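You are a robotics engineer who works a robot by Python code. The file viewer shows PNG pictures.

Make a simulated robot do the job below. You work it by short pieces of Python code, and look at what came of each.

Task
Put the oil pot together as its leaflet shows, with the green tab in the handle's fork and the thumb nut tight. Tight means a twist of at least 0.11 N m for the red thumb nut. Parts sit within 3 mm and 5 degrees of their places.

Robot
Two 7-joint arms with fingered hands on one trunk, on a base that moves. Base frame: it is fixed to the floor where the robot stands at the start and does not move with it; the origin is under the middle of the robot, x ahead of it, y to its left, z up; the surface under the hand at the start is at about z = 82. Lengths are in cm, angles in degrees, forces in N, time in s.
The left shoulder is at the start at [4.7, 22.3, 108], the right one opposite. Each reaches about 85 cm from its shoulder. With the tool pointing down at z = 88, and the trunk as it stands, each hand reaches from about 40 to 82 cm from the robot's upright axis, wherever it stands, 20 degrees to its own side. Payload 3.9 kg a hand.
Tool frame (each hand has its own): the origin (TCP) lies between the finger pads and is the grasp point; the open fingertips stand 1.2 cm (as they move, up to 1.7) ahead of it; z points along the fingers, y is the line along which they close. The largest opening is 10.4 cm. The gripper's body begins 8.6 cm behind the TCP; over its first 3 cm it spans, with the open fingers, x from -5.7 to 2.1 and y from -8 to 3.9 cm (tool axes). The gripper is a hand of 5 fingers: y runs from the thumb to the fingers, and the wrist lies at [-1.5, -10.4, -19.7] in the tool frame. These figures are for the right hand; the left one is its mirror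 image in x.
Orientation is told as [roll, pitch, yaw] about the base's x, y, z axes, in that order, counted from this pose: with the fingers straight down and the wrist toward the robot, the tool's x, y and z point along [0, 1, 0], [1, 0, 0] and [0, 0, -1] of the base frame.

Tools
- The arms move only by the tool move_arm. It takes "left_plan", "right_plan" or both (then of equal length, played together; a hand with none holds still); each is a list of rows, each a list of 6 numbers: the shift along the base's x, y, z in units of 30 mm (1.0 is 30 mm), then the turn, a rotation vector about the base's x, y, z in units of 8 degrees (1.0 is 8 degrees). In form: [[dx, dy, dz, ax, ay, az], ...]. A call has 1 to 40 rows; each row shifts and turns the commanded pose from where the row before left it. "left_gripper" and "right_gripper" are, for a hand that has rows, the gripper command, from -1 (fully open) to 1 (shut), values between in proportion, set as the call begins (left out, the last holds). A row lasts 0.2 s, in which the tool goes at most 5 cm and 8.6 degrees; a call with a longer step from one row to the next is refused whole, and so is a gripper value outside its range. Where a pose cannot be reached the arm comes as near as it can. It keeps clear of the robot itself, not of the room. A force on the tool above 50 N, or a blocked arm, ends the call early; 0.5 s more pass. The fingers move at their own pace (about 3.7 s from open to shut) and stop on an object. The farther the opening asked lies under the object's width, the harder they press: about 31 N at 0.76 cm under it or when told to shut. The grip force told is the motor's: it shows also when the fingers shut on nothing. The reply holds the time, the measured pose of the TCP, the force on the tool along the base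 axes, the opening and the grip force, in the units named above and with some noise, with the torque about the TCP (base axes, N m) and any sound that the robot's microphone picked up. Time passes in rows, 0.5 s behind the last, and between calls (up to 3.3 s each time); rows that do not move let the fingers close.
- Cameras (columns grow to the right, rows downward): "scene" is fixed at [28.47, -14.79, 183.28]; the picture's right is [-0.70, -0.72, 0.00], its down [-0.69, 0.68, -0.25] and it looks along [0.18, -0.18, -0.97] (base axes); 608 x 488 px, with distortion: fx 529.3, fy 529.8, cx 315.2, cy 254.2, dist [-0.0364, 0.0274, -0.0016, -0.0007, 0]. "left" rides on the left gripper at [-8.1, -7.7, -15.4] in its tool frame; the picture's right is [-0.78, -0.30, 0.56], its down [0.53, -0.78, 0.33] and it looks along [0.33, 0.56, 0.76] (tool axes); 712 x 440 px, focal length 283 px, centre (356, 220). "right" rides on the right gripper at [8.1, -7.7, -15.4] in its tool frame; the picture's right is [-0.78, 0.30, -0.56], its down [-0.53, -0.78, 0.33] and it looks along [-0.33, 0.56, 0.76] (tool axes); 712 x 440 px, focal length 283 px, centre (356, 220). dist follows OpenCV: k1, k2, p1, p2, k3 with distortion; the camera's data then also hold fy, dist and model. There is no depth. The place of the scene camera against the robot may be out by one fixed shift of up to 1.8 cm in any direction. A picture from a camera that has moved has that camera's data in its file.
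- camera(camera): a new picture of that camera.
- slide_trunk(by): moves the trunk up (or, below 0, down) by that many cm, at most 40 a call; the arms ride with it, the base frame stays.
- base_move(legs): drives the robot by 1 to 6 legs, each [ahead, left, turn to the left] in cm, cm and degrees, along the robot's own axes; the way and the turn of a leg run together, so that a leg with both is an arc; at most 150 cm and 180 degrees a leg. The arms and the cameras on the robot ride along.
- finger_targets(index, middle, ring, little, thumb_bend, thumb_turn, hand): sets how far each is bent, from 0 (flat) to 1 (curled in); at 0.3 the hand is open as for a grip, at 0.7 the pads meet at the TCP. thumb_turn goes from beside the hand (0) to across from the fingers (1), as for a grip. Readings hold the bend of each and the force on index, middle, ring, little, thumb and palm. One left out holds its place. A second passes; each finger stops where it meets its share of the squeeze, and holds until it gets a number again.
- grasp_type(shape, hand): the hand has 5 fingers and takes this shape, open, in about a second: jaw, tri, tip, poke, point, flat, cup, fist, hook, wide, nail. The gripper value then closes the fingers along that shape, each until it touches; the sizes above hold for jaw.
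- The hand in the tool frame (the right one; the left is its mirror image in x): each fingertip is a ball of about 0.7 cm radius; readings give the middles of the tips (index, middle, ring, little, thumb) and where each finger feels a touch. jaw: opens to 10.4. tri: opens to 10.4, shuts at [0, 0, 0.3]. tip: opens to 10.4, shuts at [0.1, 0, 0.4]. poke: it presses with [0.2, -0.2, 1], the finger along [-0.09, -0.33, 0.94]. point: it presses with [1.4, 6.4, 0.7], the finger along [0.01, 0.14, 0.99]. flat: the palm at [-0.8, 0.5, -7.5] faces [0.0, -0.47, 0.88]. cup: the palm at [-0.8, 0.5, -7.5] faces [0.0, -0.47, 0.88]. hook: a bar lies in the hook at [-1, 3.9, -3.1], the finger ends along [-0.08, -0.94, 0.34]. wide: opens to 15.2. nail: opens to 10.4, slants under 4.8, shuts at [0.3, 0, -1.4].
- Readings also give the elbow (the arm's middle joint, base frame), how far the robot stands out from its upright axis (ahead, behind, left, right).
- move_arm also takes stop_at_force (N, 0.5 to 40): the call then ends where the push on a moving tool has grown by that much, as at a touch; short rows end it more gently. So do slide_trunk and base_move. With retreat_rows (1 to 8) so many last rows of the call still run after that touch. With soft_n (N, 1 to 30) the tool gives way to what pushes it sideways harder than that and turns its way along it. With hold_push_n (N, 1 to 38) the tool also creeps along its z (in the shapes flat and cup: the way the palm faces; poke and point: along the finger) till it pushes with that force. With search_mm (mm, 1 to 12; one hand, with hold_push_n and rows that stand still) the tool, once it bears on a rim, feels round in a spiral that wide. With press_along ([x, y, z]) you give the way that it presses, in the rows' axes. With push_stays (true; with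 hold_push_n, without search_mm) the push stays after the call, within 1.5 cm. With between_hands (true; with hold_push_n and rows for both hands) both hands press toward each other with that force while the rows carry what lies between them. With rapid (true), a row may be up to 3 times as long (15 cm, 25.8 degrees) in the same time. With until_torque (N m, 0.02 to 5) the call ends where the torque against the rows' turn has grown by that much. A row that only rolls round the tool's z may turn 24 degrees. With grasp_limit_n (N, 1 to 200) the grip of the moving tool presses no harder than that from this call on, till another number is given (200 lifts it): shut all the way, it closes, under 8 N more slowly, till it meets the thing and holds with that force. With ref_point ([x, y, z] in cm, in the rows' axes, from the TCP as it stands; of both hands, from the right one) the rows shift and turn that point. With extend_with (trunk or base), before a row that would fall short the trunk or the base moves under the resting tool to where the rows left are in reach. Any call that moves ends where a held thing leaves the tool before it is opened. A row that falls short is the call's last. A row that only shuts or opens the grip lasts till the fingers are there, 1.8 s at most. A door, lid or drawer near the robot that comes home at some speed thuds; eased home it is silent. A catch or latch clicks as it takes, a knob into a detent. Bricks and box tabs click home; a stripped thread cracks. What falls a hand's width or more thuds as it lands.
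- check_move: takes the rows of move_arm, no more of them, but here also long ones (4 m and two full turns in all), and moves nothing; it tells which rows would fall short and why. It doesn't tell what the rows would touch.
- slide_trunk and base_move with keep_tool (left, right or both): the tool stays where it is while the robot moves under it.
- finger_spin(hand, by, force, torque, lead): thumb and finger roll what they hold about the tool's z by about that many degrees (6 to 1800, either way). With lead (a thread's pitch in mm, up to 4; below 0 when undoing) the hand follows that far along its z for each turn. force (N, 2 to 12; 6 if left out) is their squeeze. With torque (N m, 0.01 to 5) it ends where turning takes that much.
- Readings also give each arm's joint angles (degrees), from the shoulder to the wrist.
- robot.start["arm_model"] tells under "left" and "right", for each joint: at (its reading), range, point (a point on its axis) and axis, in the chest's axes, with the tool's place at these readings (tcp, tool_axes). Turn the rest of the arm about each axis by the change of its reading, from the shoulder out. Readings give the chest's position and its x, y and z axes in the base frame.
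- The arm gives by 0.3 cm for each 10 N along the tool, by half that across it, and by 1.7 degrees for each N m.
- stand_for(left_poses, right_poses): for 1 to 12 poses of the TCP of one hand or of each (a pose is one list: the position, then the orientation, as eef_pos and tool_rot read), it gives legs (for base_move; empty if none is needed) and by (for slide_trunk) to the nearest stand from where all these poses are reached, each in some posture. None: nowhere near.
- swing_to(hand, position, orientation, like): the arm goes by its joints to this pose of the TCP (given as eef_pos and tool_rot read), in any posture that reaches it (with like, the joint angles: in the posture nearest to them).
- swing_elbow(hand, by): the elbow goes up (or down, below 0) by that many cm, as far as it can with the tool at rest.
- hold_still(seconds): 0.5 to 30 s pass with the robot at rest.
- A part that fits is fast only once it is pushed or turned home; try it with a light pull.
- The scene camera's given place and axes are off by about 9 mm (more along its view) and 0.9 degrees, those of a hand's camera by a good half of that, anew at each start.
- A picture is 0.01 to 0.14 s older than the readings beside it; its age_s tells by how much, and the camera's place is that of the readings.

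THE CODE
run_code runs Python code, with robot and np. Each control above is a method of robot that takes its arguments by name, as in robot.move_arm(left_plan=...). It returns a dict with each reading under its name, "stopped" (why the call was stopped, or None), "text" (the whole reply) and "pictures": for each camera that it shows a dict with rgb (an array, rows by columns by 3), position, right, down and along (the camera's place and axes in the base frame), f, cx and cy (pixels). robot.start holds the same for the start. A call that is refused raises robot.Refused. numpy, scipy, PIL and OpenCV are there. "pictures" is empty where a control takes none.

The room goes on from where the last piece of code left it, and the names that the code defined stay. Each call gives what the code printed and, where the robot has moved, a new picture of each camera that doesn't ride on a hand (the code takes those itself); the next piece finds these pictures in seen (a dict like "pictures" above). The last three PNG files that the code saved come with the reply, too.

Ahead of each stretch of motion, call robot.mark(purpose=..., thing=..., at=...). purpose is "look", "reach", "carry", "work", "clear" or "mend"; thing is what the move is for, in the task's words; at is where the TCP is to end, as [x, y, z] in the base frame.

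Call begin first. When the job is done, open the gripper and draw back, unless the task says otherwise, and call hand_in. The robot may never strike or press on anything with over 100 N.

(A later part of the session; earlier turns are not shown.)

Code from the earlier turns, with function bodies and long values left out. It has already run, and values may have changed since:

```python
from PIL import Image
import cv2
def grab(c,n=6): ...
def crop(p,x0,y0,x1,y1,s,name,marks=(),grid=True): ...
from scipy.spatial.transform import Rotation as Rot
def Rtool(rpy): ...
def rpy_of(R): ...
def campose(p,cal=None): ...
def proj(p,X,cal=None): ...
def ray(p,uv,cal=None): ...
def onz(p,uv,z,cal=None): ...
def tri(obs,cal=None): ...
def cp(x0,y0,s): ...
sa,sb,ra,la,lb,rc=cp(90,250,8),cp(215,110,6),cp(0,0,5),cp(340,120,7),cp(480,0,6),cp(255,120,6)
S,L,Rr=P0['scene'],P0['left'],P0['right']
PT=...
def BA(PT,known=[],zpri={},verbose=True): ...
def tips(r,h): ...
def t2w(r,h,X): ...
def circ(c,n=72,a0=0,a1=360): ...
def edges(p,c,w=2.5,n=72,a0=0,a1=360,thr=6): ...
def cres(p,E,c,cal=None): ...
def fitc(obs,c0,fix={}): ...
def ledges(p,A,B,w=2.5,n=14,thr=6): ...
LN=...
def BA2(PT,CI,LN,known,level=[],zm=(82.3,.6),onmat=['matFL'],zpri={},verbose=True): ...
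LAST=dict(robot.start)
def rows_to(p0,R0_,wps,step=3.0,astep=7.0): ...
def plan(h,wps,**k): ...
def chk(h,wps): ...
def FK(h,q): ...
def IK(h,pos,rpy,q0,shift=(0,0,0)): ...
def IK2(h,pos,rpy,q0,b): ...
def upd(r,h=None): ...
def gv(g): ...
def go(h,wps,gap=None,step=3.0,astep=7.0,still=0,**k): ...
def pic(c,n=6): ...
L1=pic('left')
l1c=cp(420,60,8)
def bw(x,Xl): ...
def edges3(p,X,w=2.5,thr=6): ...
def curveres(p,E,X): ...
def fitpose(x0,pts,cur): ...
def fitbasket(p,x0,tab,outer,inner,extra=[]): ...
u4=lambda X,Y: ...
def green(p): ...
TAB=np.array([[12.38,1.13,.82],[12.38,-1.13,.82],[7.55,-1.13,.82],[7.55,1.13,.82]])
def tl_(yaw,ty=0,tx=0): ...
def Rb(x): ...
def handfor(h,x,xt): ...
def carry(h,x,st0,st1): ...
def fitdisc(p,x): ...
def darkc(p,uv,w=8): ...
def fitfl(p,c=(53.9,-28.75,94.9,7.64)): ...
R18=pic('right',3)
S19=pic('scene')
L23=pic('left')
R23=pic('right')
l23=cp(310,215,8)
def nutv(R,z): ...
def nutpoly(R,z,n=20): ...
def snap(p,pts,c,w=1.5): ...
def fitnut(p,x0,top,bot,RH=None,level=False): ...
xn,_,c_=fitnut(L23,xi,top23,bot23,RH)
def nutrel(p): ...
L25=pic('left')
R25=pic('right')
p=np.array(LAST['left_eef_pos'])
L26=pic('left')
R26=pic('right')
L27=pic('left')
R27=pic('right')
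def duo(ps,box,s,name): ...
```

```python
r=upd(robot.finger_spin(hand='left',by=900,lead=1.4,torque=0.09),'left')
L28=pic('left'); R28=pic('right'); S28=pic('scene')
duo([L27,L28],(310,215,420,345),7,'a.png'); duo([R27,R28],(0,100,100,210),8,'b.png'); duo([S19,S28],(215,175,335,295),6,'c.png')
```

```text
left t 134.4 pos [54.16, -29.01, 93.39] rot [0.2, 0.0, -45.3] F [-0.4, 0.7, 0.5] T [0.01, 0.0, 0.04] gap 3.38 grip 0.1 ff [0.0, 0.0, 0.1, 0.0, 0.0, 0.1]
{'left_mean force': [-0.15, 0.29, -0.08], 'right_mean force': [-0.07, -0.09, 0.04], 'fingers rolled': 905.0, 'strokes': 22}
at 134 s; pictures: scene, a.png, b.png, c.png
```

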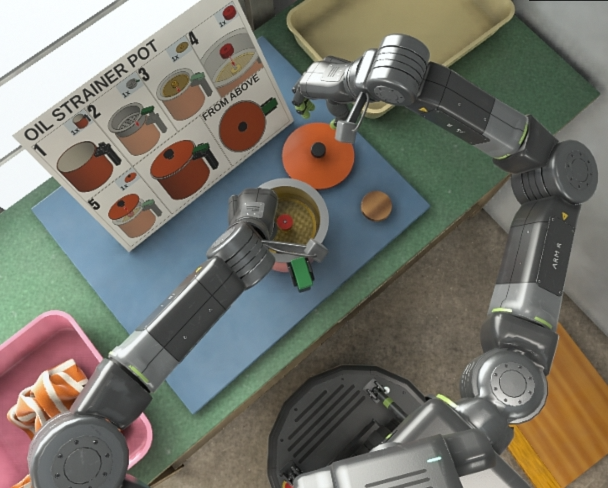

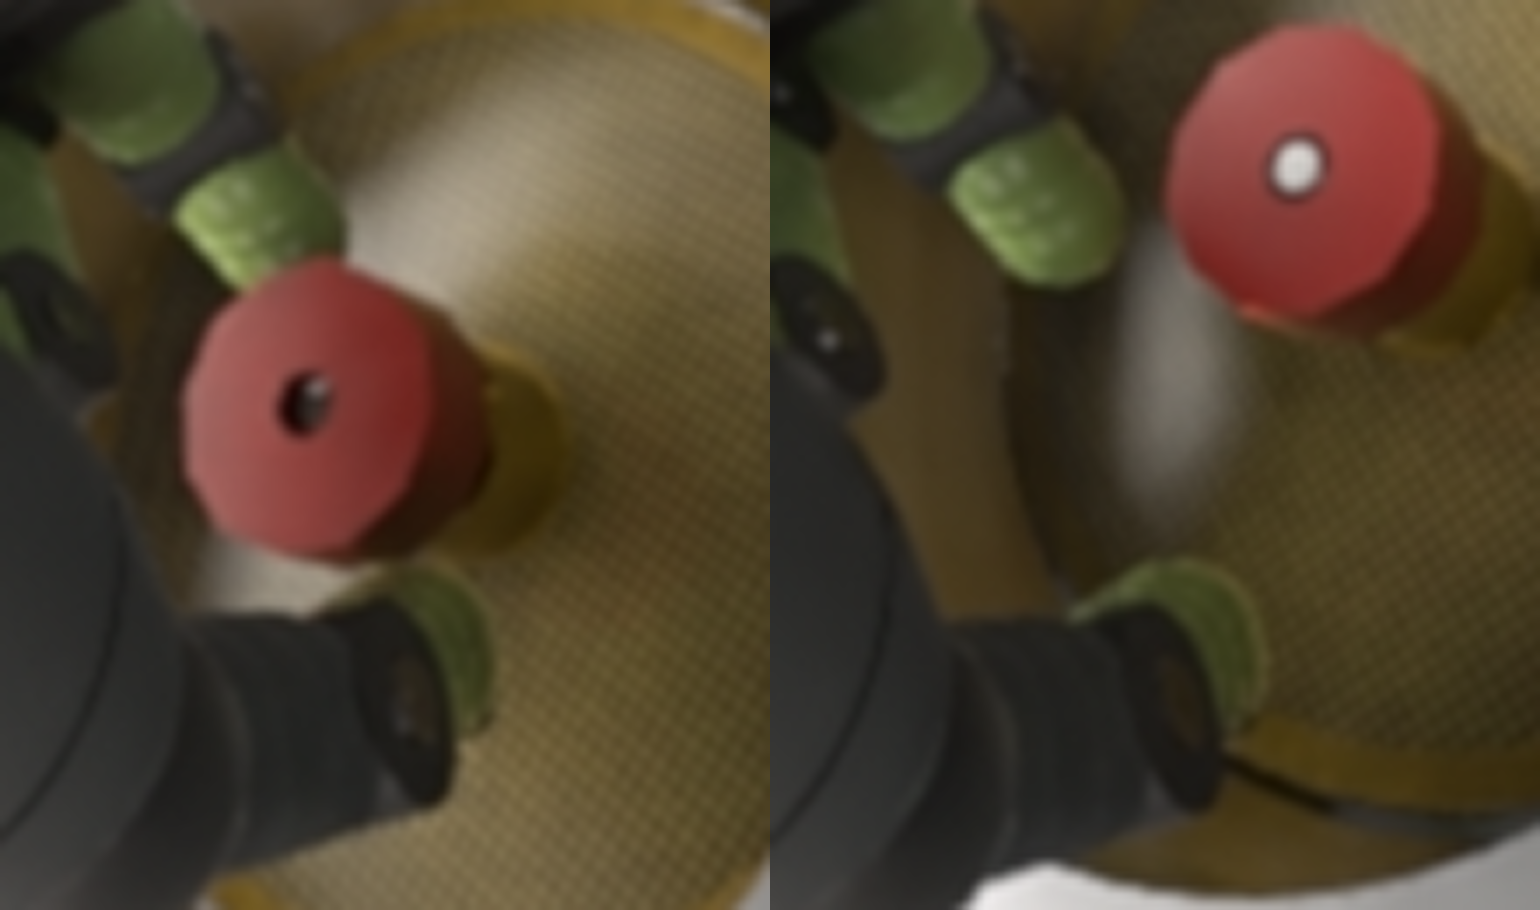

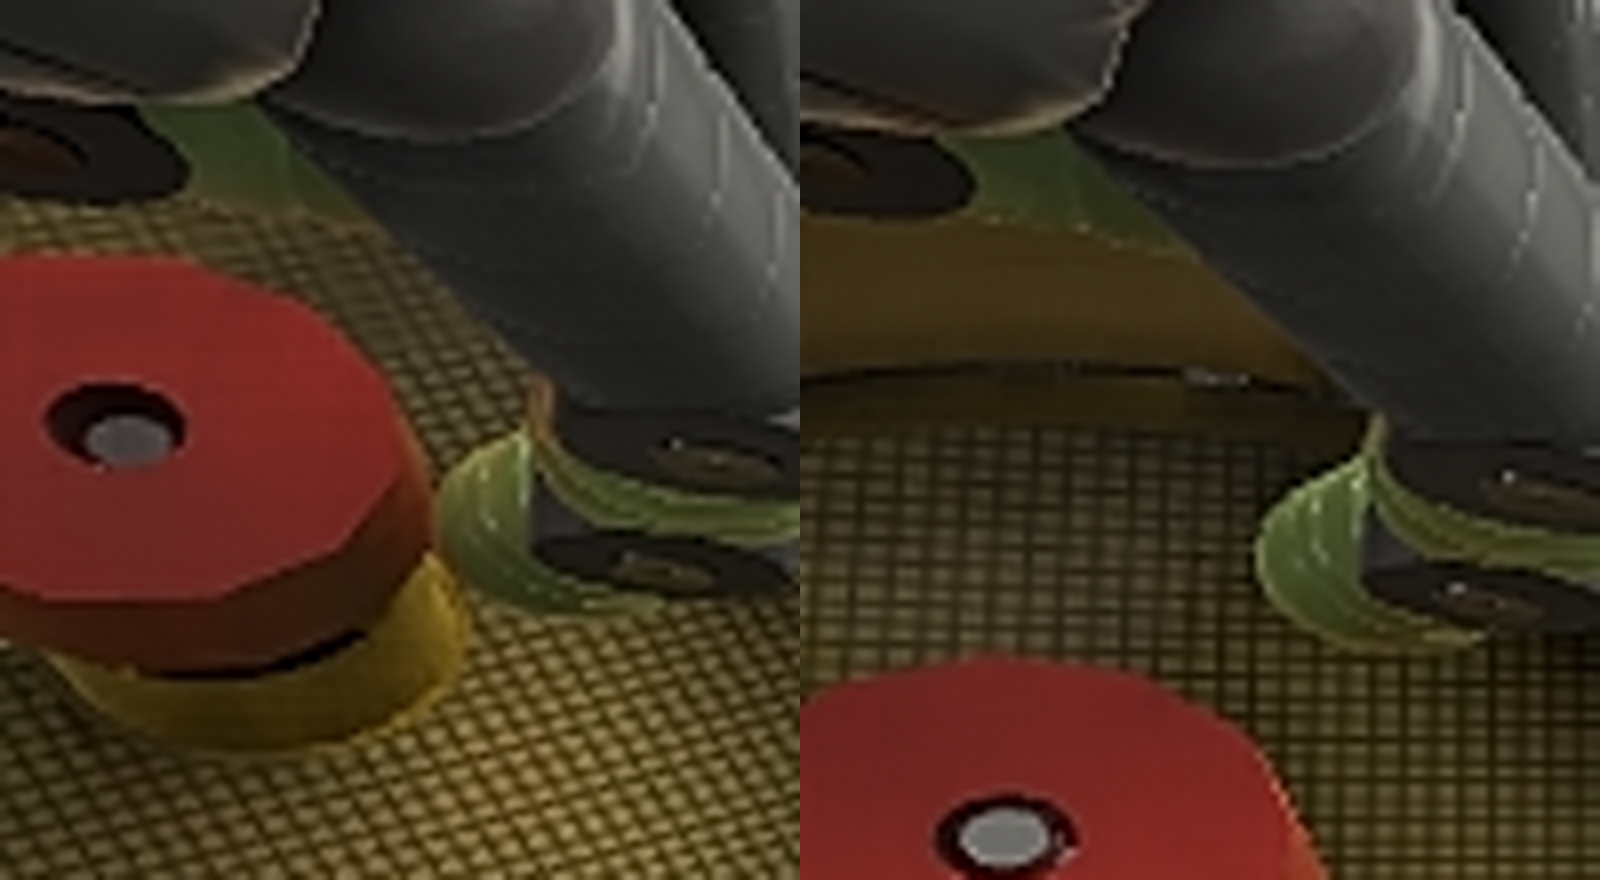

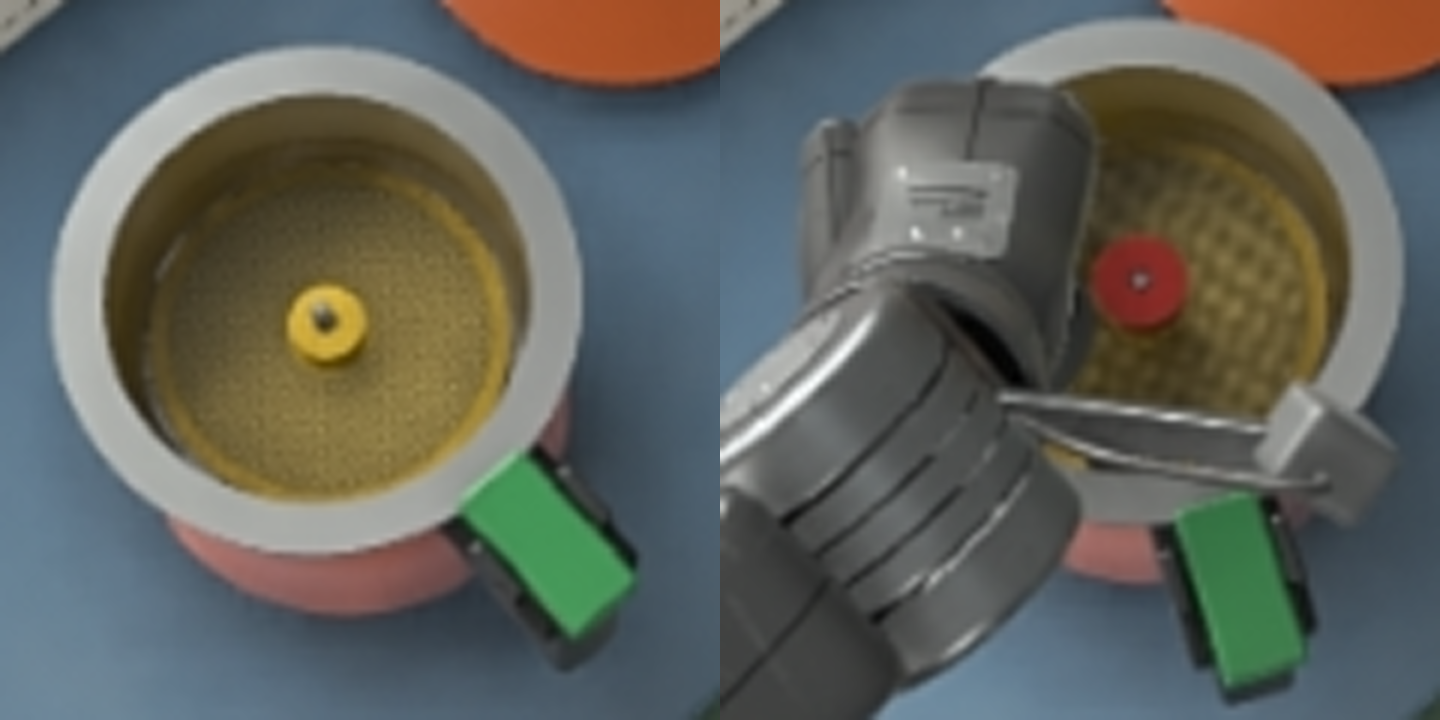

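```python
print(r['text'])
pt=tri([(L28,cp(310,215,7)(1296-770,167)),(R28,cp(0,100,8)(1003-800,837)),(S28,cp(215,175,6)(1140-720,280))]); print(pt)
xb=np.array([*pt[0][:2],94.9,0,0,155.])
s28=lambda X,Y:cp(215,175,6)(X-720,Y)
tb=[(S28,TAB,[s28(1308,661),s28(1228,683),s28(1175,512),s28(1254,490)])]
for it in range(3): xb,e=fitpose(xb,tb,[(q,cc,edges3(q,bw(xb,circ(cc,60)),3-it*.6)) for q in (L28,R28,S28) for cc in ([0,0,0,7.64],[0,0,-.05,6.1])])
print(xb.round(2).tolist(),e)
crop(L28,0,0,712,440,2,'a.png',[proj(L28,bw(xb,circ([0,0,0,7.64]))),proj(L28,bw(xb,TAB))])
crop(R28,0,0,360,440,3,'b.png',[proj(R28,bw(xb,circ([0,0,0,7.64])))])
crop(L28,350,205,440,285,11,'c.png',[proj(L28,circ([*onz(L28,cp(310,215,7)(526,167),93.54)[0][:2],z,R_],36)) for z,R_ in ((93.6,1.39),(92.4,1.39),(90.85,1.1))])
```

```text
time: 134.4
left_eef_pos: [54.16, -29.01, 93.39]
left_tool_rot: [0.2, 0.0, -45.3]
left_contact_force: [-0.4, 0.7, 0.5]
left_mean force: [-0.15, 0.29, -0.08]
left_torque: [0.01, 0.0, 0.04]
left_finger_gap: 3.38
left_gripper_force: 0.1
left_shape: tip
left_bend: [0.58, 0.96, 0.97, 0.98, 0.58, 1.0]
left_finger forces: [0.0, 0.0, 0.1, 0.0, 0.0, 0.1]
left_fingertips: [[-0.16, 2.25, 0.39], [0.66, -0.38, -5.08], [2.53, -0.61, -5.83], [3.54, -0.77, -6.49], [0.12, -2.29, 0.33]]
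left_joint angles: [121.9, -0.2, -108.4, 87.9, 87.0, -46.1, 50.1]
left_elbow: [40.9, 8.27, 120.74]
right_eef_pos: [60.04, -47.42, 100.9]
right_tool_rot: [0.1, -0.2, 15.1]
right_contact_force: [-0.1, -0.2, 0.2]
right_mean force: [-0.07, -0.09, 0.04]
right_torque: [-0.02, -0.04, 0.03]
right_finger_gap: 3.66
right_gripper_force: 0.1
right_shape: tri
right_bend: [0.56, 0.56, 0.95, 0.96, 0.55, 1.0]
right_finger forces: [0.0, 0.0, 0.0, 0.0, 0.1, 0.1]
right_fingertips: [[0.91, 2.51, 0.43], [-0.8, 2.58, 0.38], [-2.5, -0.67, -5.53], [-3.63, -0.77, -6.19], [0.02, -2.66, 0.26]]
right_joint angles: [92.2, 66.0, -59.0, 96.8, -98.4, 80.1, -166.2]
right_elbow: [25.73, -63.39, 107.5]
trunk travel left (down, up): [-20.0, 19.2]
robot x, y, heading: [5.89, -11.81, 0.1]
stands out: [60.5, 41.4, 28.0, 59.0]
chest position: [7.01, -12.17, 108.26]
chest axes: [[0.991, 0.0002, -0.1335], [0.0001, 1.0, 0.0023], [0.1335, -0.0023, 0.991]]
fingers rolled: 905.0
strokes: 22
(array([ 52.40964732, -31.47142286,  93.70053322]), [array([-0.4, -0.6]), array([ 0.7, -0.1]), array([0.1, 0.4])])
[52.45, -31.49, 94.86, 0.17, -0.29, 154.14] 0.36513758373471655
at 134 s; pictures: a.png, b.png, c.png
```

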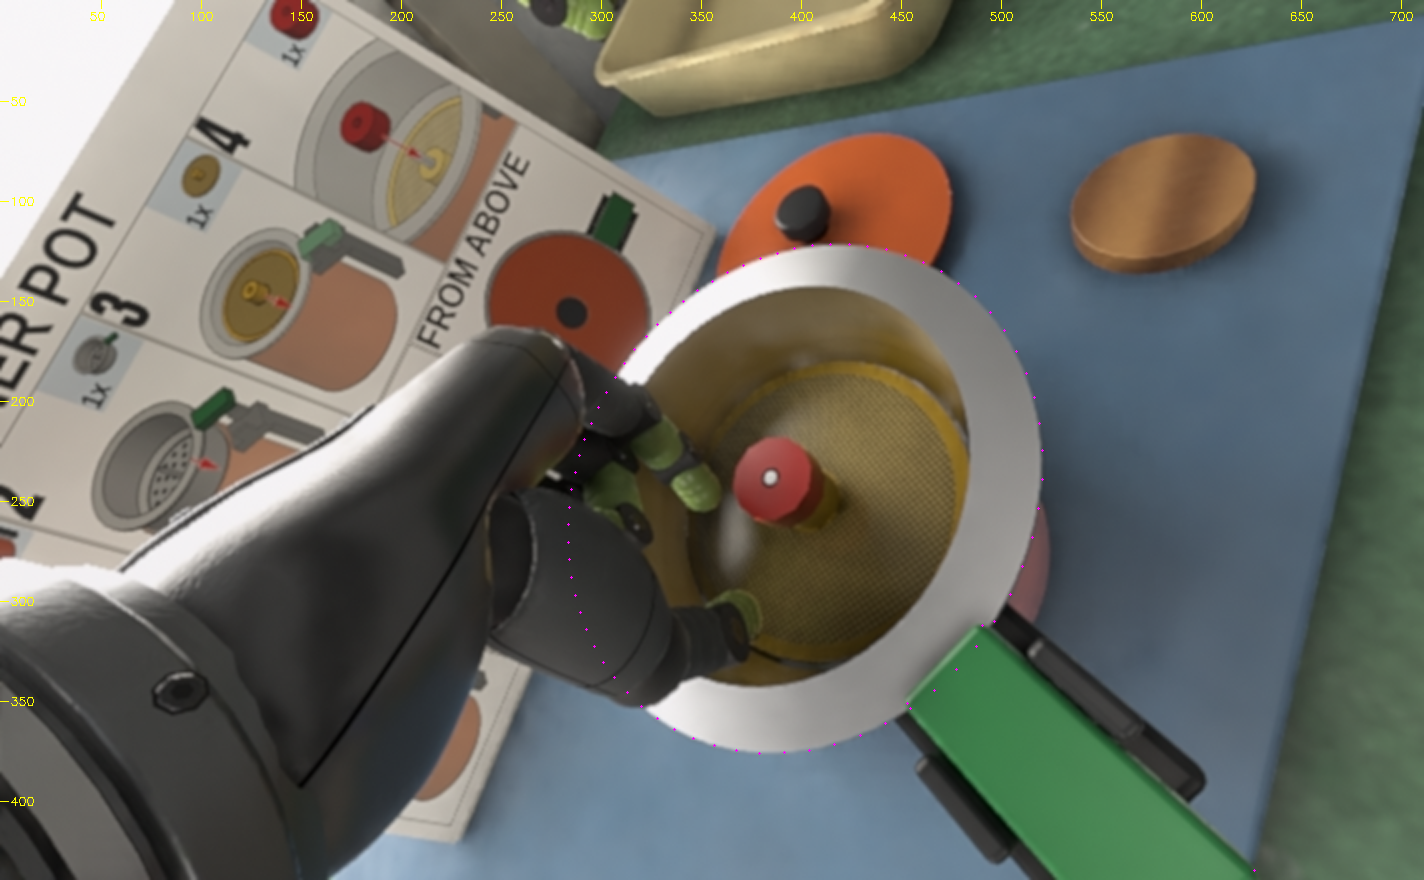

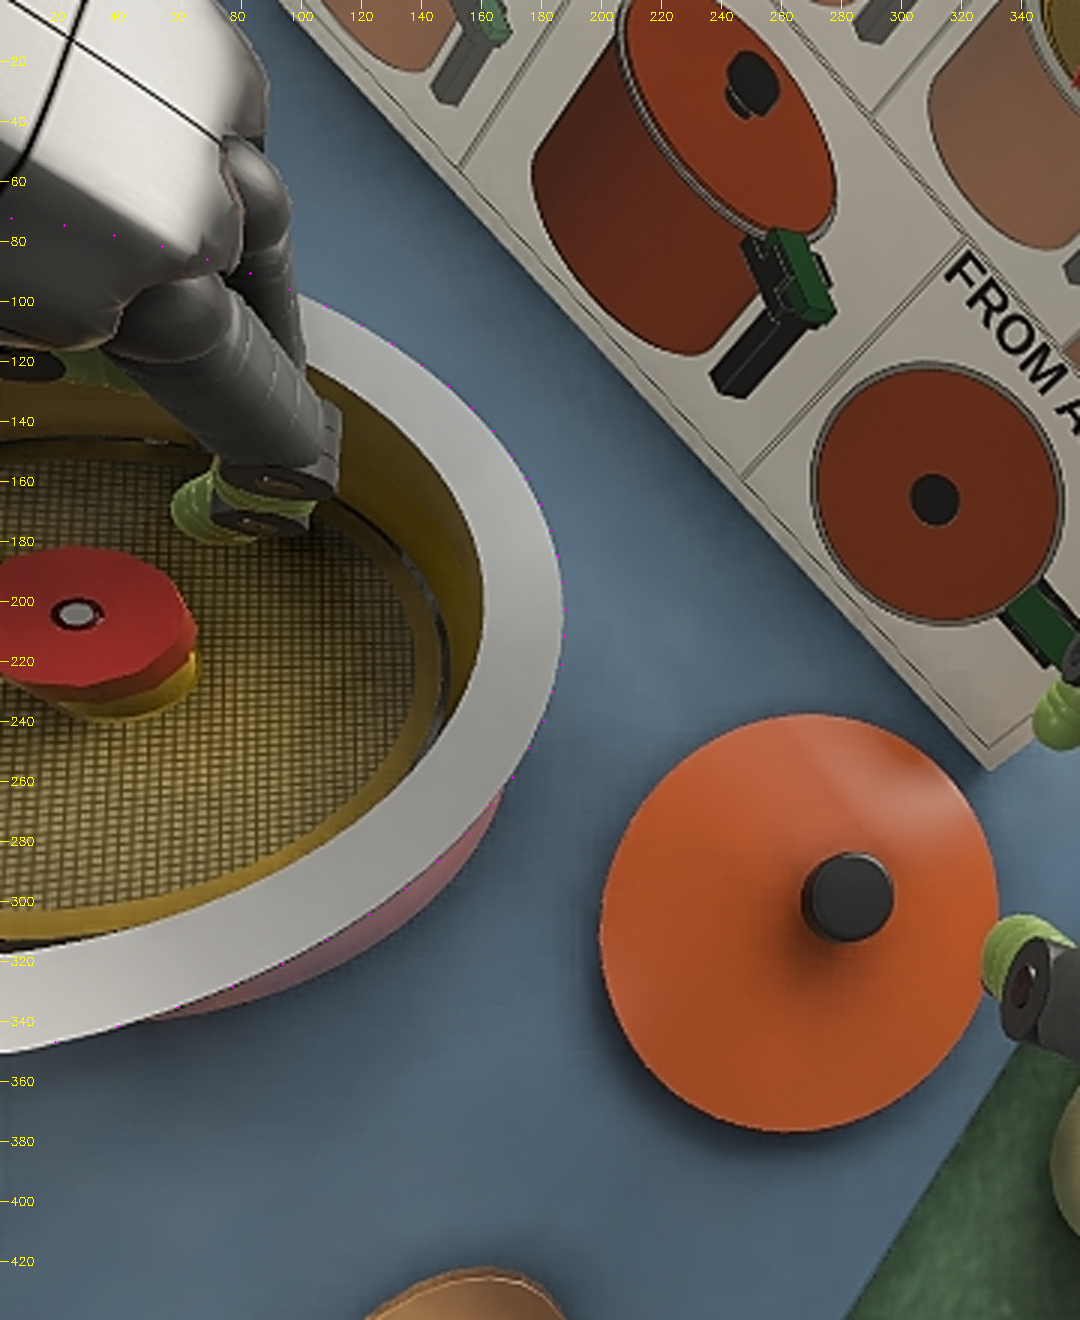

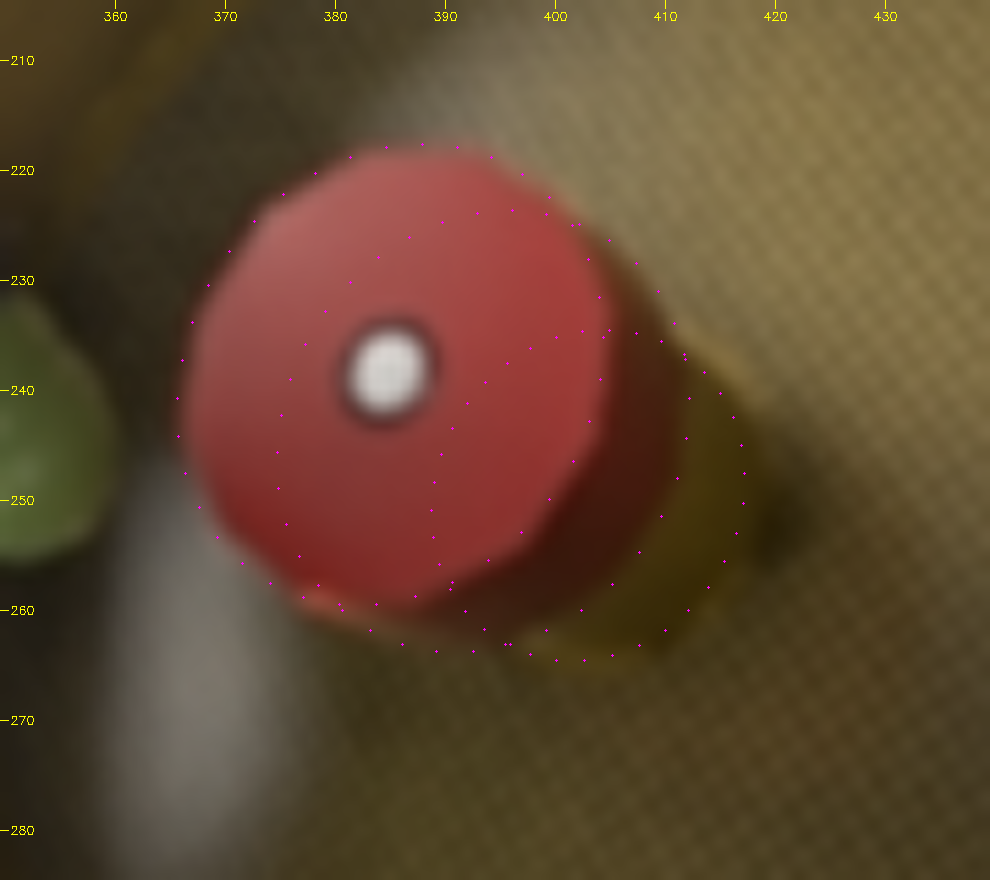

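```python
def zon(p,uv,xy):
    t,d=ray(p,uv); s_=((np.array(xy)-t[:2])@d[0,:2])/(d[0,:2]@d[0,:2]); return (t+s_*d[0]).round(2)
tipL=onz(L23,l23(592,547),93.54)[0]
c,e=fitc([(L23,[l23(675,452),l23(775,560),l23(668,685),l23(570,590)])],[*tipL[:2],92.2,1.1],{0:tipL[0],1:tipL[1]}); print('hub top',c,e)
r23=cp(0,40,5); tipR=onz(R23,r23(72,586),93.54)[0]
print('hub top',fitc([(R23,[r23(130,571),r23(251,660),r23(125,735),r23(30,712),r23(205,595)])],[*tipR[:2],92.2,1.1],{0:tipR[0],1:tipR[1]}))
r27=cp(0,100,8); a=onz(R27,r27(210,598),93.75)[0]; print('nut h',zon(R27,r27(250,668),a[:2]),a)
a=onz(L1,l1c(340,455),84.55)[0]; print('nut h',zon(L1,l1c(368,505),a[:2]),a)
print('bar bottom',tri([(L,lb(690,1255)),(Rr,ra(764,1108)),(S,sb(566,1062))]),tri([(L,lb(785,1215)),(Rr,ra(850,1155)),(S,sb(616,1016))]))
q0=np.array(LAST['right_joint angles']); B=(6.2,-11.9,0)
for hd,cx,cy in ((154,52.45,-31.49),(178,53.9,-28.85)):
  u=np.array([np.cos(np.radians(hd)),np.sin(np.radians(hd)),0]); pos=np.array([cx,cy,94.8])+9.7*u
  for ty in (-60,-45,-30,-15,0,20):
    for tx in (0,-20,20):
      rpy=rpy_of(Rtool([0,0,hd-90])@Rot.from_euler('YX',[ty,tx],degrees=True).as_matrix())
      q,e=IK2('right',pos,rpy,q0,B); print(hd,ty,tx,Rtool(rpy)[:,2].round(2),q.round(0),round(e,2))
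```

```text
hub top [ 53.93890668 -28.78041603  91.88626889   1.15555261] 0.475649015078727
hub top (array([ 53.9037625 , -28.8008136 ,  91.93042789,   1.12088738]), np.float64(0.16162947916445755))
nut h [ 53.42 -30.    92.64] [ 53.46199375 -30.00704062  93.75      ]
nut h [67.7  -2.61 83.49] [67.65455877 -2.56707283 84.55      ]
bar bottom (array([ 42.09770117, -27.52244611,  86.45402873]), [array([-0.1,  0. ]), array([ 0.2, -0.1]), array([0.1, 0.1])]) (array([ 42.05974882, -29.54362008,  86.30098278]), [array([-0.2, -0.7]), array([0.4, 0.4]), array([-0.1,  0.6])])
154 -60 0 [ 0.78 -0.38 -0.5 ] [  83.   42.  -76.  144. -153.   95. -172.] 8.29
154 -60 -20 [ 0.88 -0.05 -0.47] [ 101.   82. -107.  144. -164.   23. -172.] 7.2
154 -60 20 [ 0.58 -0.66 -0.47] [ 110.   24. -102.  144. -136.  115. -139.] 3.38
154 -45 0 [ 0.64 -0.31 -0.71] [  86.   53.  -66.  144. -128.   84. -172.] 5.46
154 -45 -20 [ 0.75  0.02 -0.66] [ 139.   78. -138.  144. -140.   22. -172.] 5.09
154 -45 20 [ 0.45 -0.6  -0.66] [  99.   36.  -81.  144. -126.  110. -152.] 1.57
154 -30 0 [ 0.45 -0.22 -0.87] [  86.   60.  -63.  144. -114.   77. -171.] 1.91
154 -30 -20 [ 0.57  0.1  -0.81] [ 152.   74. -147.  144. -121.   21. -172.] 2.29
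154 -30 20 [ 0.27 -0.51 -0.81] [ 100.   44.  -76.  141. -111.   99. -156.] 0.0
154 -15 0 [ 0.23 -0.11 -0.97] [  89.   64.  -65.  139.  -99.   70. -172.] 0.0
154 -15 -20 [ 0.37  0.2  -0.91] [ 153.   73. -147.  144. -106.   21. -172.] 1.07
154 -15 20 [ 0.07 -0.41 -0.91] [  97.   47.  -70.  132.  -97.   93. -163.] 0.0
154 0 0 [ 0.  0. -1.] [  72.   57.  -45.  132.  -90.   81. -172.] 1.56
154 0 -20 [ 0.15  0.31 -0.94] [ 152.   69. -147.  140.  -92.   17. -172.] 3.5
154 0 20 [-0.15 -0.31 -0.94] [  93.   49.  -67.  122.  -84.   92. -170.] 0.0
154 20 0 [-0.31  0.15 -0.94] [  51.   28.   -9.  119.  -90.  115. -172.] 1.26
154 20 -20 [-0.14  0.45 -0.88] [  39.   29.    3.  128.  -90.  101. -172.] 3.43
154 20 20 [-0.44 -0.17 -0.88] [  67.   34.  -33.  109.  -83.  115. -172.] 0.15
178 -60 0 [ 0.87 -0.03 -0.5 ] [ 143.   73. -147.  144. -161.   22. -172.] 5.54
178 -60 -20 [ 0.83  0.31 -0.47] [ 142.   78. -147.  144. -164.    5. -172.] 4.12
178 -60 20 [ 0.8  -0.37 -0.47] [ 115.   52. -104.  144. -139.   72. -172.] 7.51
178 -45 0 [ 0.71 -0.02 -0.71] [ 152.   60. -147.  144. -134.   25. -172.] 3.54
178 -45 -20 [ 0.68  0.32 -0.66] [ 140.   75. -147.  143. -154.    5. -172.] 4.85
178 -45 20 [ 0.65 -0.37 -0.66] [ 139.   52. -121.  144. -118.   57. -172.] 3.53
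178 -30 0 [ 0.5  -0.02 -0.87] [ 156.   54. -147.  144. -117.   24. -172.] 3.91
178 -30 -20 [ 0.48  0.33 -0.81] [ 143.   66. -147.  142. -134.    6. -172.] 6.94
178 -30 20 [ 0.46 -0.36 -0.81] [ 163.   38. -147.  142. -101.   33. -172.] 0.52
178 -15 0 [ 0.26 -0.01 -0.97] [ 155.   48. -147.  142. -103.   21. -172.] 7.26
178 -15 -20 [ 0.25  0.33 -0.91] [ 145.   60. -147.  141. -117.    6. -172.] 9.43
178 -15 20 [ 0.23 -0.35 -0.91] [ 160.   31. -147.  139.  -91.   29. -172.] 5.44
178 0 0 [ 0.  0. -1.] [  63.   30.  -19.  132.  -85.  115. -172.] 10.03
178 0 -20 [ 0.01  0.34 -0.94] [  53.   22.    2.  134.  -81.  115. -172.] 12.55
178 0 20 [-0.01 -0.34 -0.94] [  77.   33.  -43.  127.  -86.  115. -172.] 7.64
178 20 0 [-0.34  0.01 -0.94] [  60.   29.  -19.  117.  -75.  115. -172.] 8.51
178 20 -20 [-0.31  0.35 -0.88] [  49.   22.    2.  120.  -76.  115. -172.] 9.2
178 20 20 [-0.33 -0.33 -0.88] [  75.   32.  -43.  114.  -73.  115. -172.] 8.19
at 134 s; pictures: none, as the robot has not moved
```

```python
def w2t(st_,h,X): return (np.atleast_2d(X)-np.array(st_[h+'_eef_pos']))@Rtool(st_[h+'_tool_rot'])
print('good grip: nut top in tool',w2t(L23['st'],'left',xn[:3]))
fl,e=fitfl(L28,(52.45,-31.49,94.88,7.64)); n=onz(L28,cp(310,215,7)(526,167),fl[2]-1.354)[0]; print(fl,n,w2t(L28['st'],'left',n))
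OFF=np.array([.1,-.1,0])
tgt=n-Rtool([0,0,-15])@OFF; tgt[2]=n[2]-.17
W=[(np.array(LAST['left_eef_pos'])*.85+tgt*.15,[0,0,-40]),(tgt,[0,0,-15],.7)]
print(chk('left',W+[(tgt,[0,0,y]) for y in (-35,-55,-75,-95,-115,-125,-135)]))
robot.mark(purpose='mend',thing='red thumb nut',at=[float(v) for v in tgt])
r=go('left',W,gap=4.3,stop_at_force=4)
L29=pic('left'); R29=pic('right'); S29=pic('scene')
print(fitfl(L29,fl),r['left_joint angles'])
crop(L29,310,215,430,345,7,'a.png',[proj(L29,t2w(r,'left',[.1,-.1,-.17]))]); crop(R29,0,60,260,360,3,'b.png')
```

```text
good grip: nut top in tool [[ 0.12577558 -0.13358334 -0.20921913]]
[ 52.48698347 -31.48451574  94.83026013   7.64      ] [ 52.51215867 -31.4785642   93.47626013] [[-2.90734091  0.59557127 -0.09640923]]
every row is in reach
left fingertips at the last pose, as now bent (base frame): [[50.6, -32.9, 92.9], [53.2, -31.8, 98.4], [54.6, -32.8, 99.2], [55.5, -33.4, 99.8], [54.1, -29.9, 93.0]]
left t 136.3 pos [52.5, -31.59, 93.36] rot [-0.3, 0.0, -15.2] F [0.0, 0.7, -0.5] T [0.01, 0.02, 0.02] gap 4.32 grip 0.0 ff [0.0, 0.1, 0.0, 0.1, 0.1, 0.0]
{"left joints allow a turn about the tool's z of": [120.0, -30.0]}
(array([ 52.48751168, -31.51794621,  94.95117627,   7.64      ]), np.float64(0.11269893160493788)) [114.8, -9.7, -97.7, 84.1, 70.9, -74.7, 84.3]
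at 136 s; pictures: scene, a.png, b.png
```

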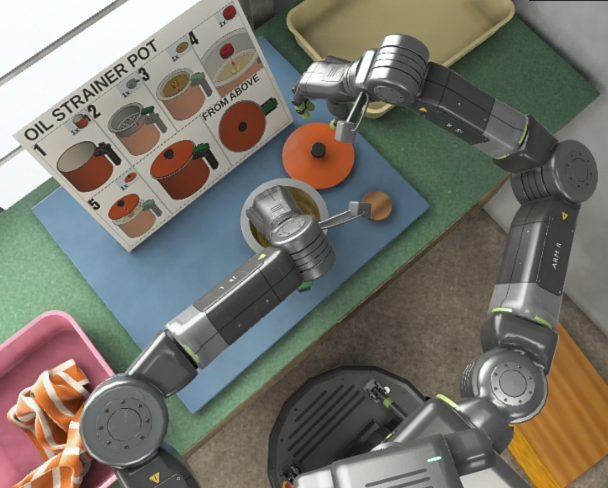

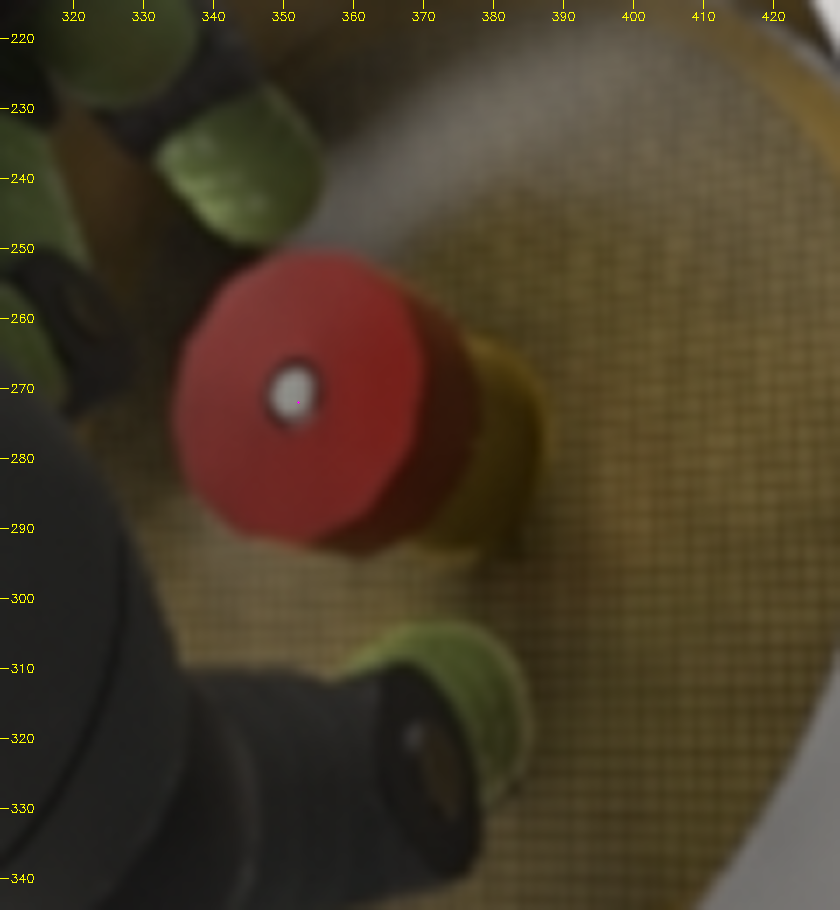

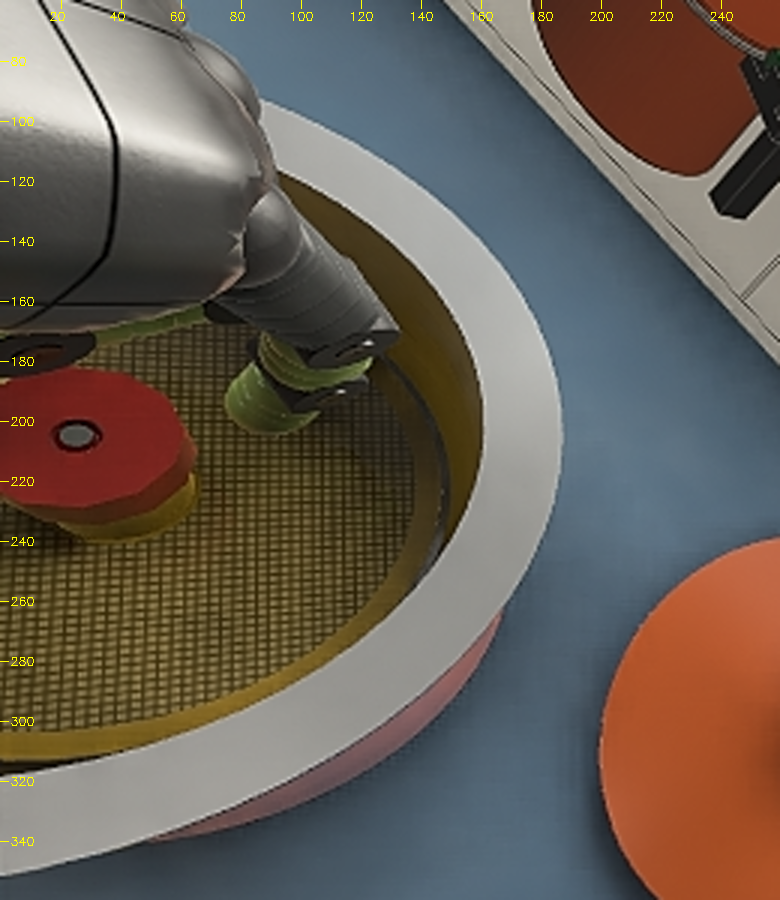

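```python
robot.mark(purpose='work',thing='red thumb nut',at=[52.5,-31.5,93.0])
r=upd(robot.move_arm(left_plan=[[0]*6]*4,left_gripper=1,grasp_limit_n=16),'left')
La=pic('left',4); Ra=pic('right',4)
r=upd(robot.move_arm(left_plan=[[0,0,0,0,0,-1.25]]*11,hold_push_n=6,until_torque=0.15),'left')
Lb=pic('left',4); Rb_=pic('right',4); Sb=pic('scene',4)
duo([La,Lb],(310,215,420,345),7,'a.png'); duo([R29,Ra,Rb_],(0,160,80,260),8,'b.png'); duo([S28,Sb],(215,175,335,295),6,'c.png')
```

```text
left t 139.3 pos [52.52, -31.58, 93.35] rot [-0.2, 0.0, -15.1] F [1.2, -0.4, 0.0] T [-0.02, -0.08, 0.03] gap 2.42 grip 15.9 ff [14.0, 0.0, 0.0, 0.0, 12.9, 0.0]
{'left_mean force': [0.7, -0.12, -0.03], 'left_touch': [[-0.12, 1.5, 0.38], None, None, None, [0.01, -1.3, 0.2]], 'right_mean force': [0.12, 0.1, 0.06], "left joints allow a turn about the tool's z of": [120.0, -30.0]}
left t 141.1 pos [52.5, -31.67, 93.03] rot [0.2, -0.5, -64.2] F [-1.3, -0.8, 0.5] T [-0.01, -0.02, 0.2] gap 2.4 grip 15.8 ff [14.9, 0.0, 0.1, 0.0, 14.9, 0.0]
STOPPED stopped in row 6 (left hand): the torque grew by the amount asked; the commanded pose is now the measured one
{'left_touch': [[-0.18, 1.53, 0.5], None, None, None, [-0.32, -1.08, 0.21]], "left joints allow a turn about the tool's z of": [70.0, -80.0], 'stopped in row 6 (left hand)': 'the torque grew by the amount asked; the commanded pose is now the measured one'}
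at 141 s; pictures: scene, a.png, b.png, c.png
```

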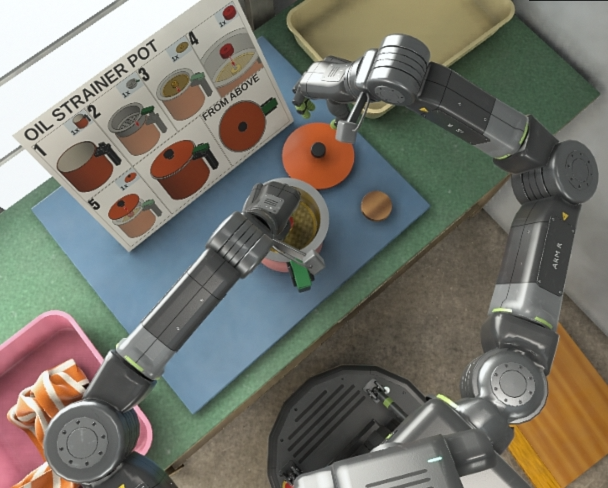

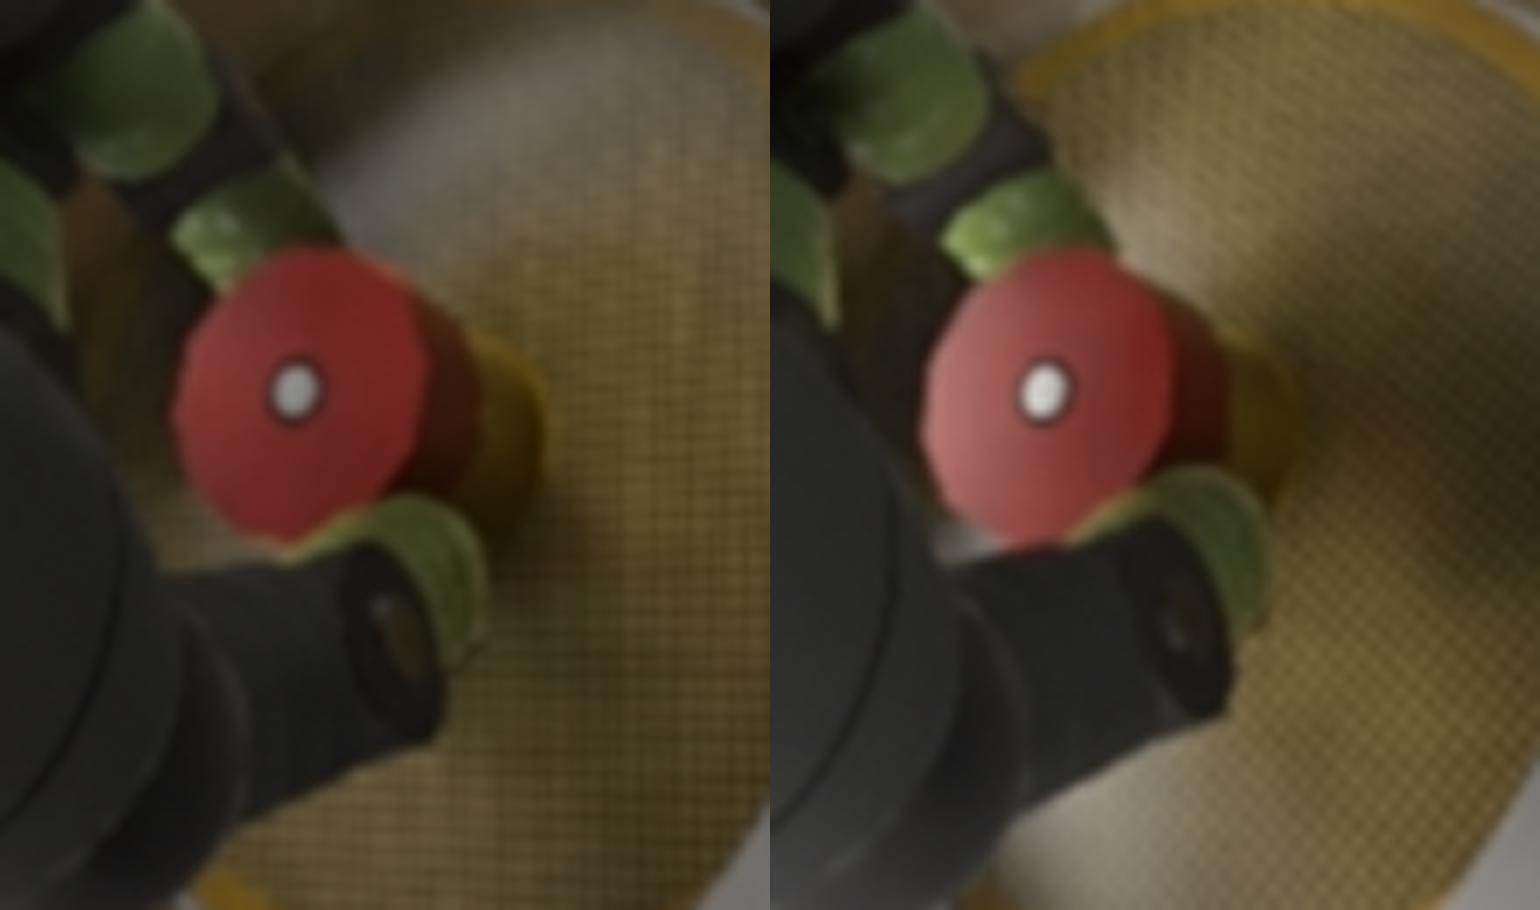

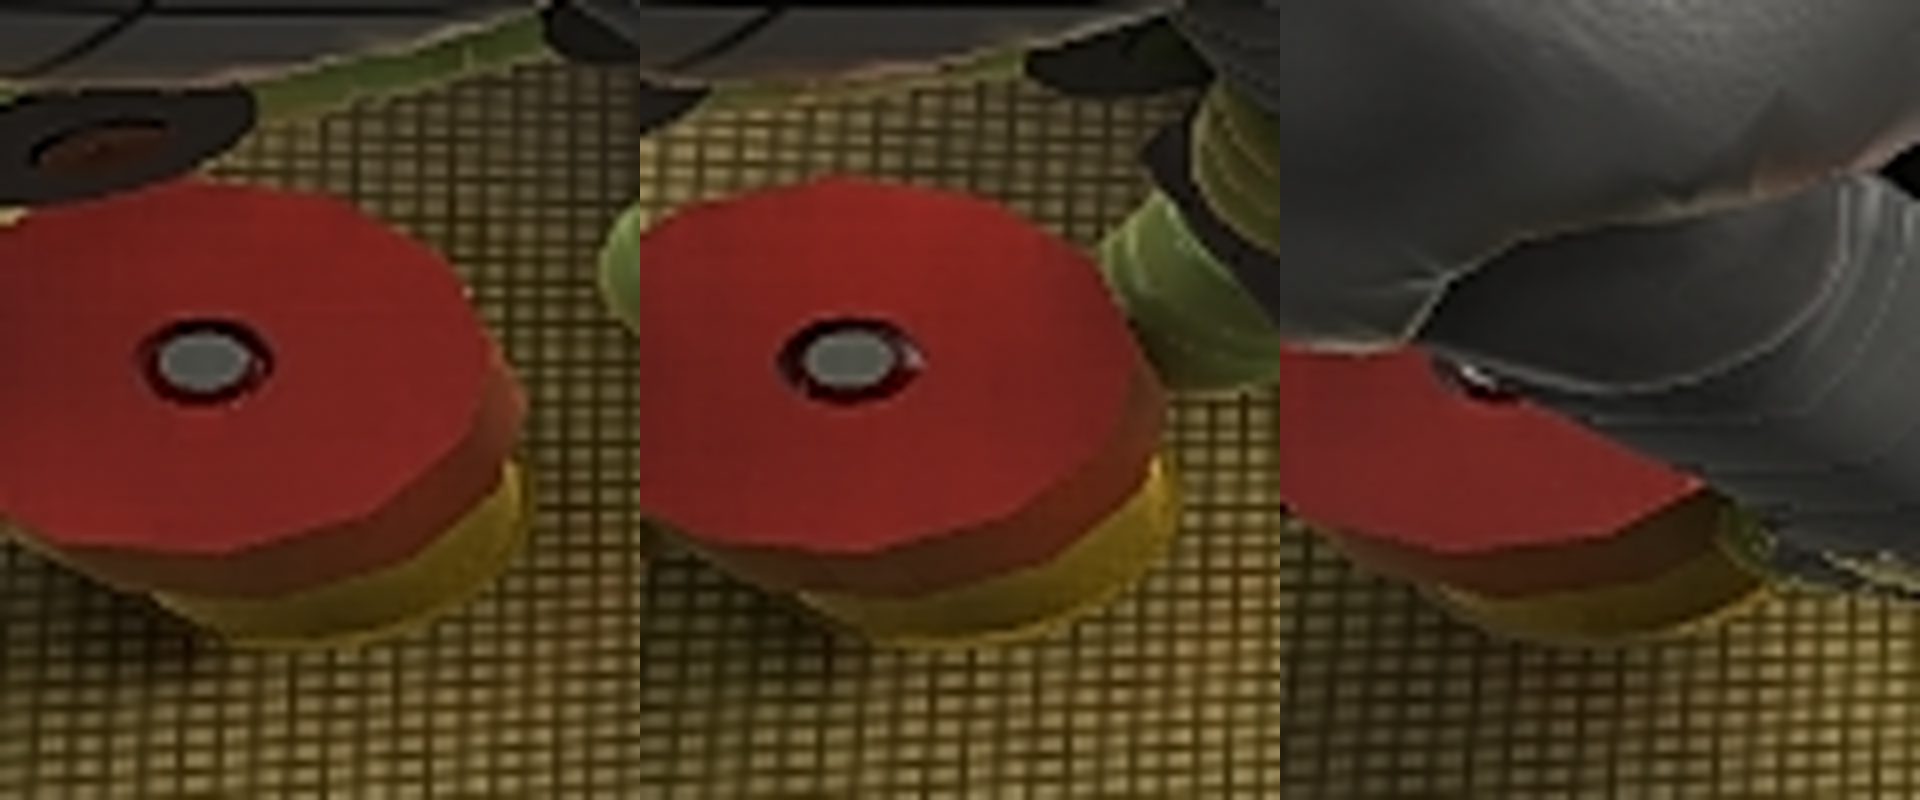

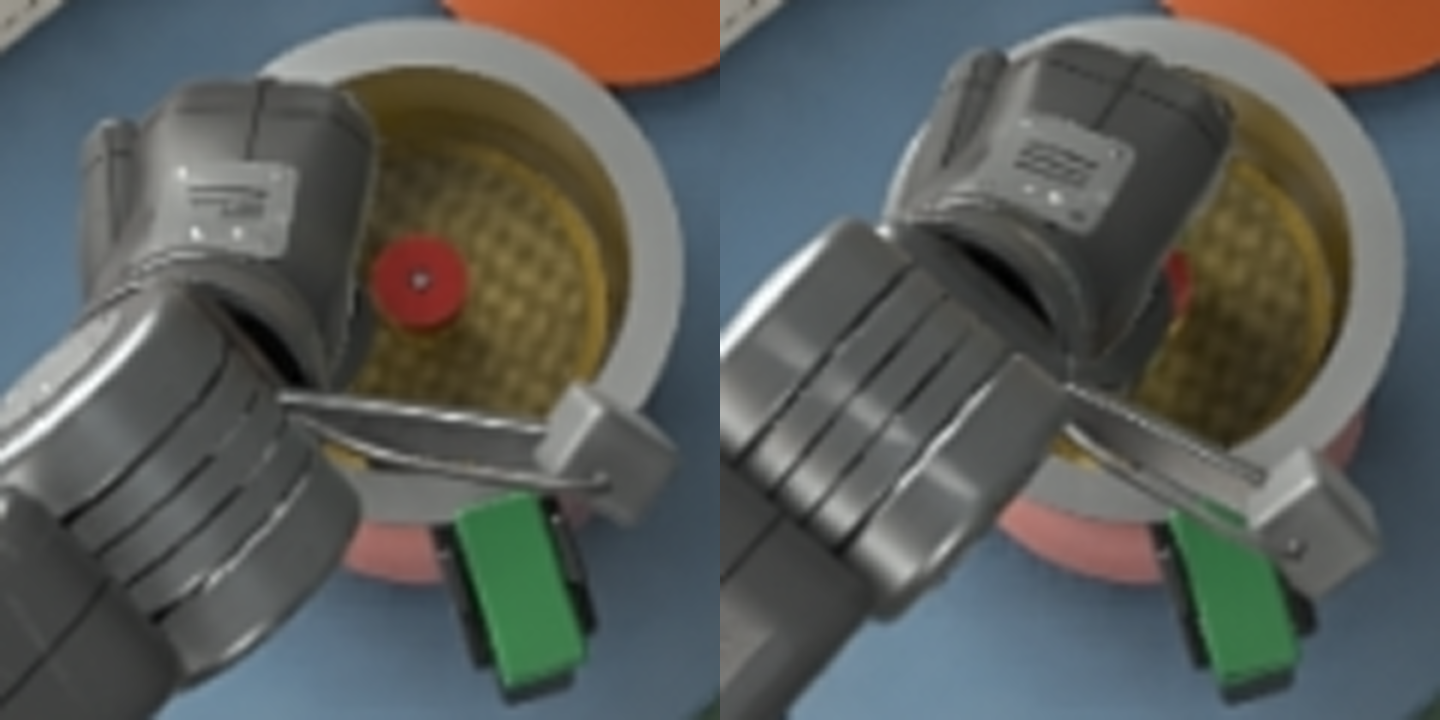

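```python
print([l for l in r['text'].split('\n') if 'sound' in l or 'heard' in l])
flr=fitfl(R18)[0]
tip=onz(R18,cp(230,130,3)(427,442),flr[2]-1.354)[0]
crop(R18,330,260,385,305,18,'a.png',[proj(R18,circ([tip[0],tip[1],tip[2]-h,R_],40)) for h,R_ in ((0,.2),(1.4,.3),(1.4,1.1))])
crop(L1,435,85,490,135,16,'b.png',[proj(L1,circ([*onz(L1,l1c(323,363),84.6)[0][:2],z,1.39],40)) for z in (84.6,83.5,83.15)])
crop(R23,0,145,70,200,14,'c.png',[proj(R23,circ([tipR[0],tipR[1],tipR[2]-h,R_],40)) for h,R_ in ((0,.2),(1.4,.3),(1.4,1.1),(2.8,1.1))])
# nut top over the mat: mat's left edge seen from two sides
E1=ledges(L1,(481,27),(385,182),w=4); Es=LN['matL'][0][1]
for z in (83.0,83.2,83.4):
    a=onz(L1,E1,z); b=onz(S,Es,z); print(z,np.polyval(np.polyfit(a[:,0],a[:,1],1),68.7)-np.polyval(np.polyfit(b[:,0],b[:,1],1),68.7))
print(tri([PT['nut'][0],PT['nut'][2]]))
```

```text
[]
83.0 0.006183444622290146
83.2 -0.1161893763393862
83.4 -0.23856219730106787
(array([68.71048635, -1.79762619, 84.7072957 ]), [array([-0. , -0.1]), array([-0.1,  0.1])])
at 141 s; pictures: a.png, b.png, c.png
```

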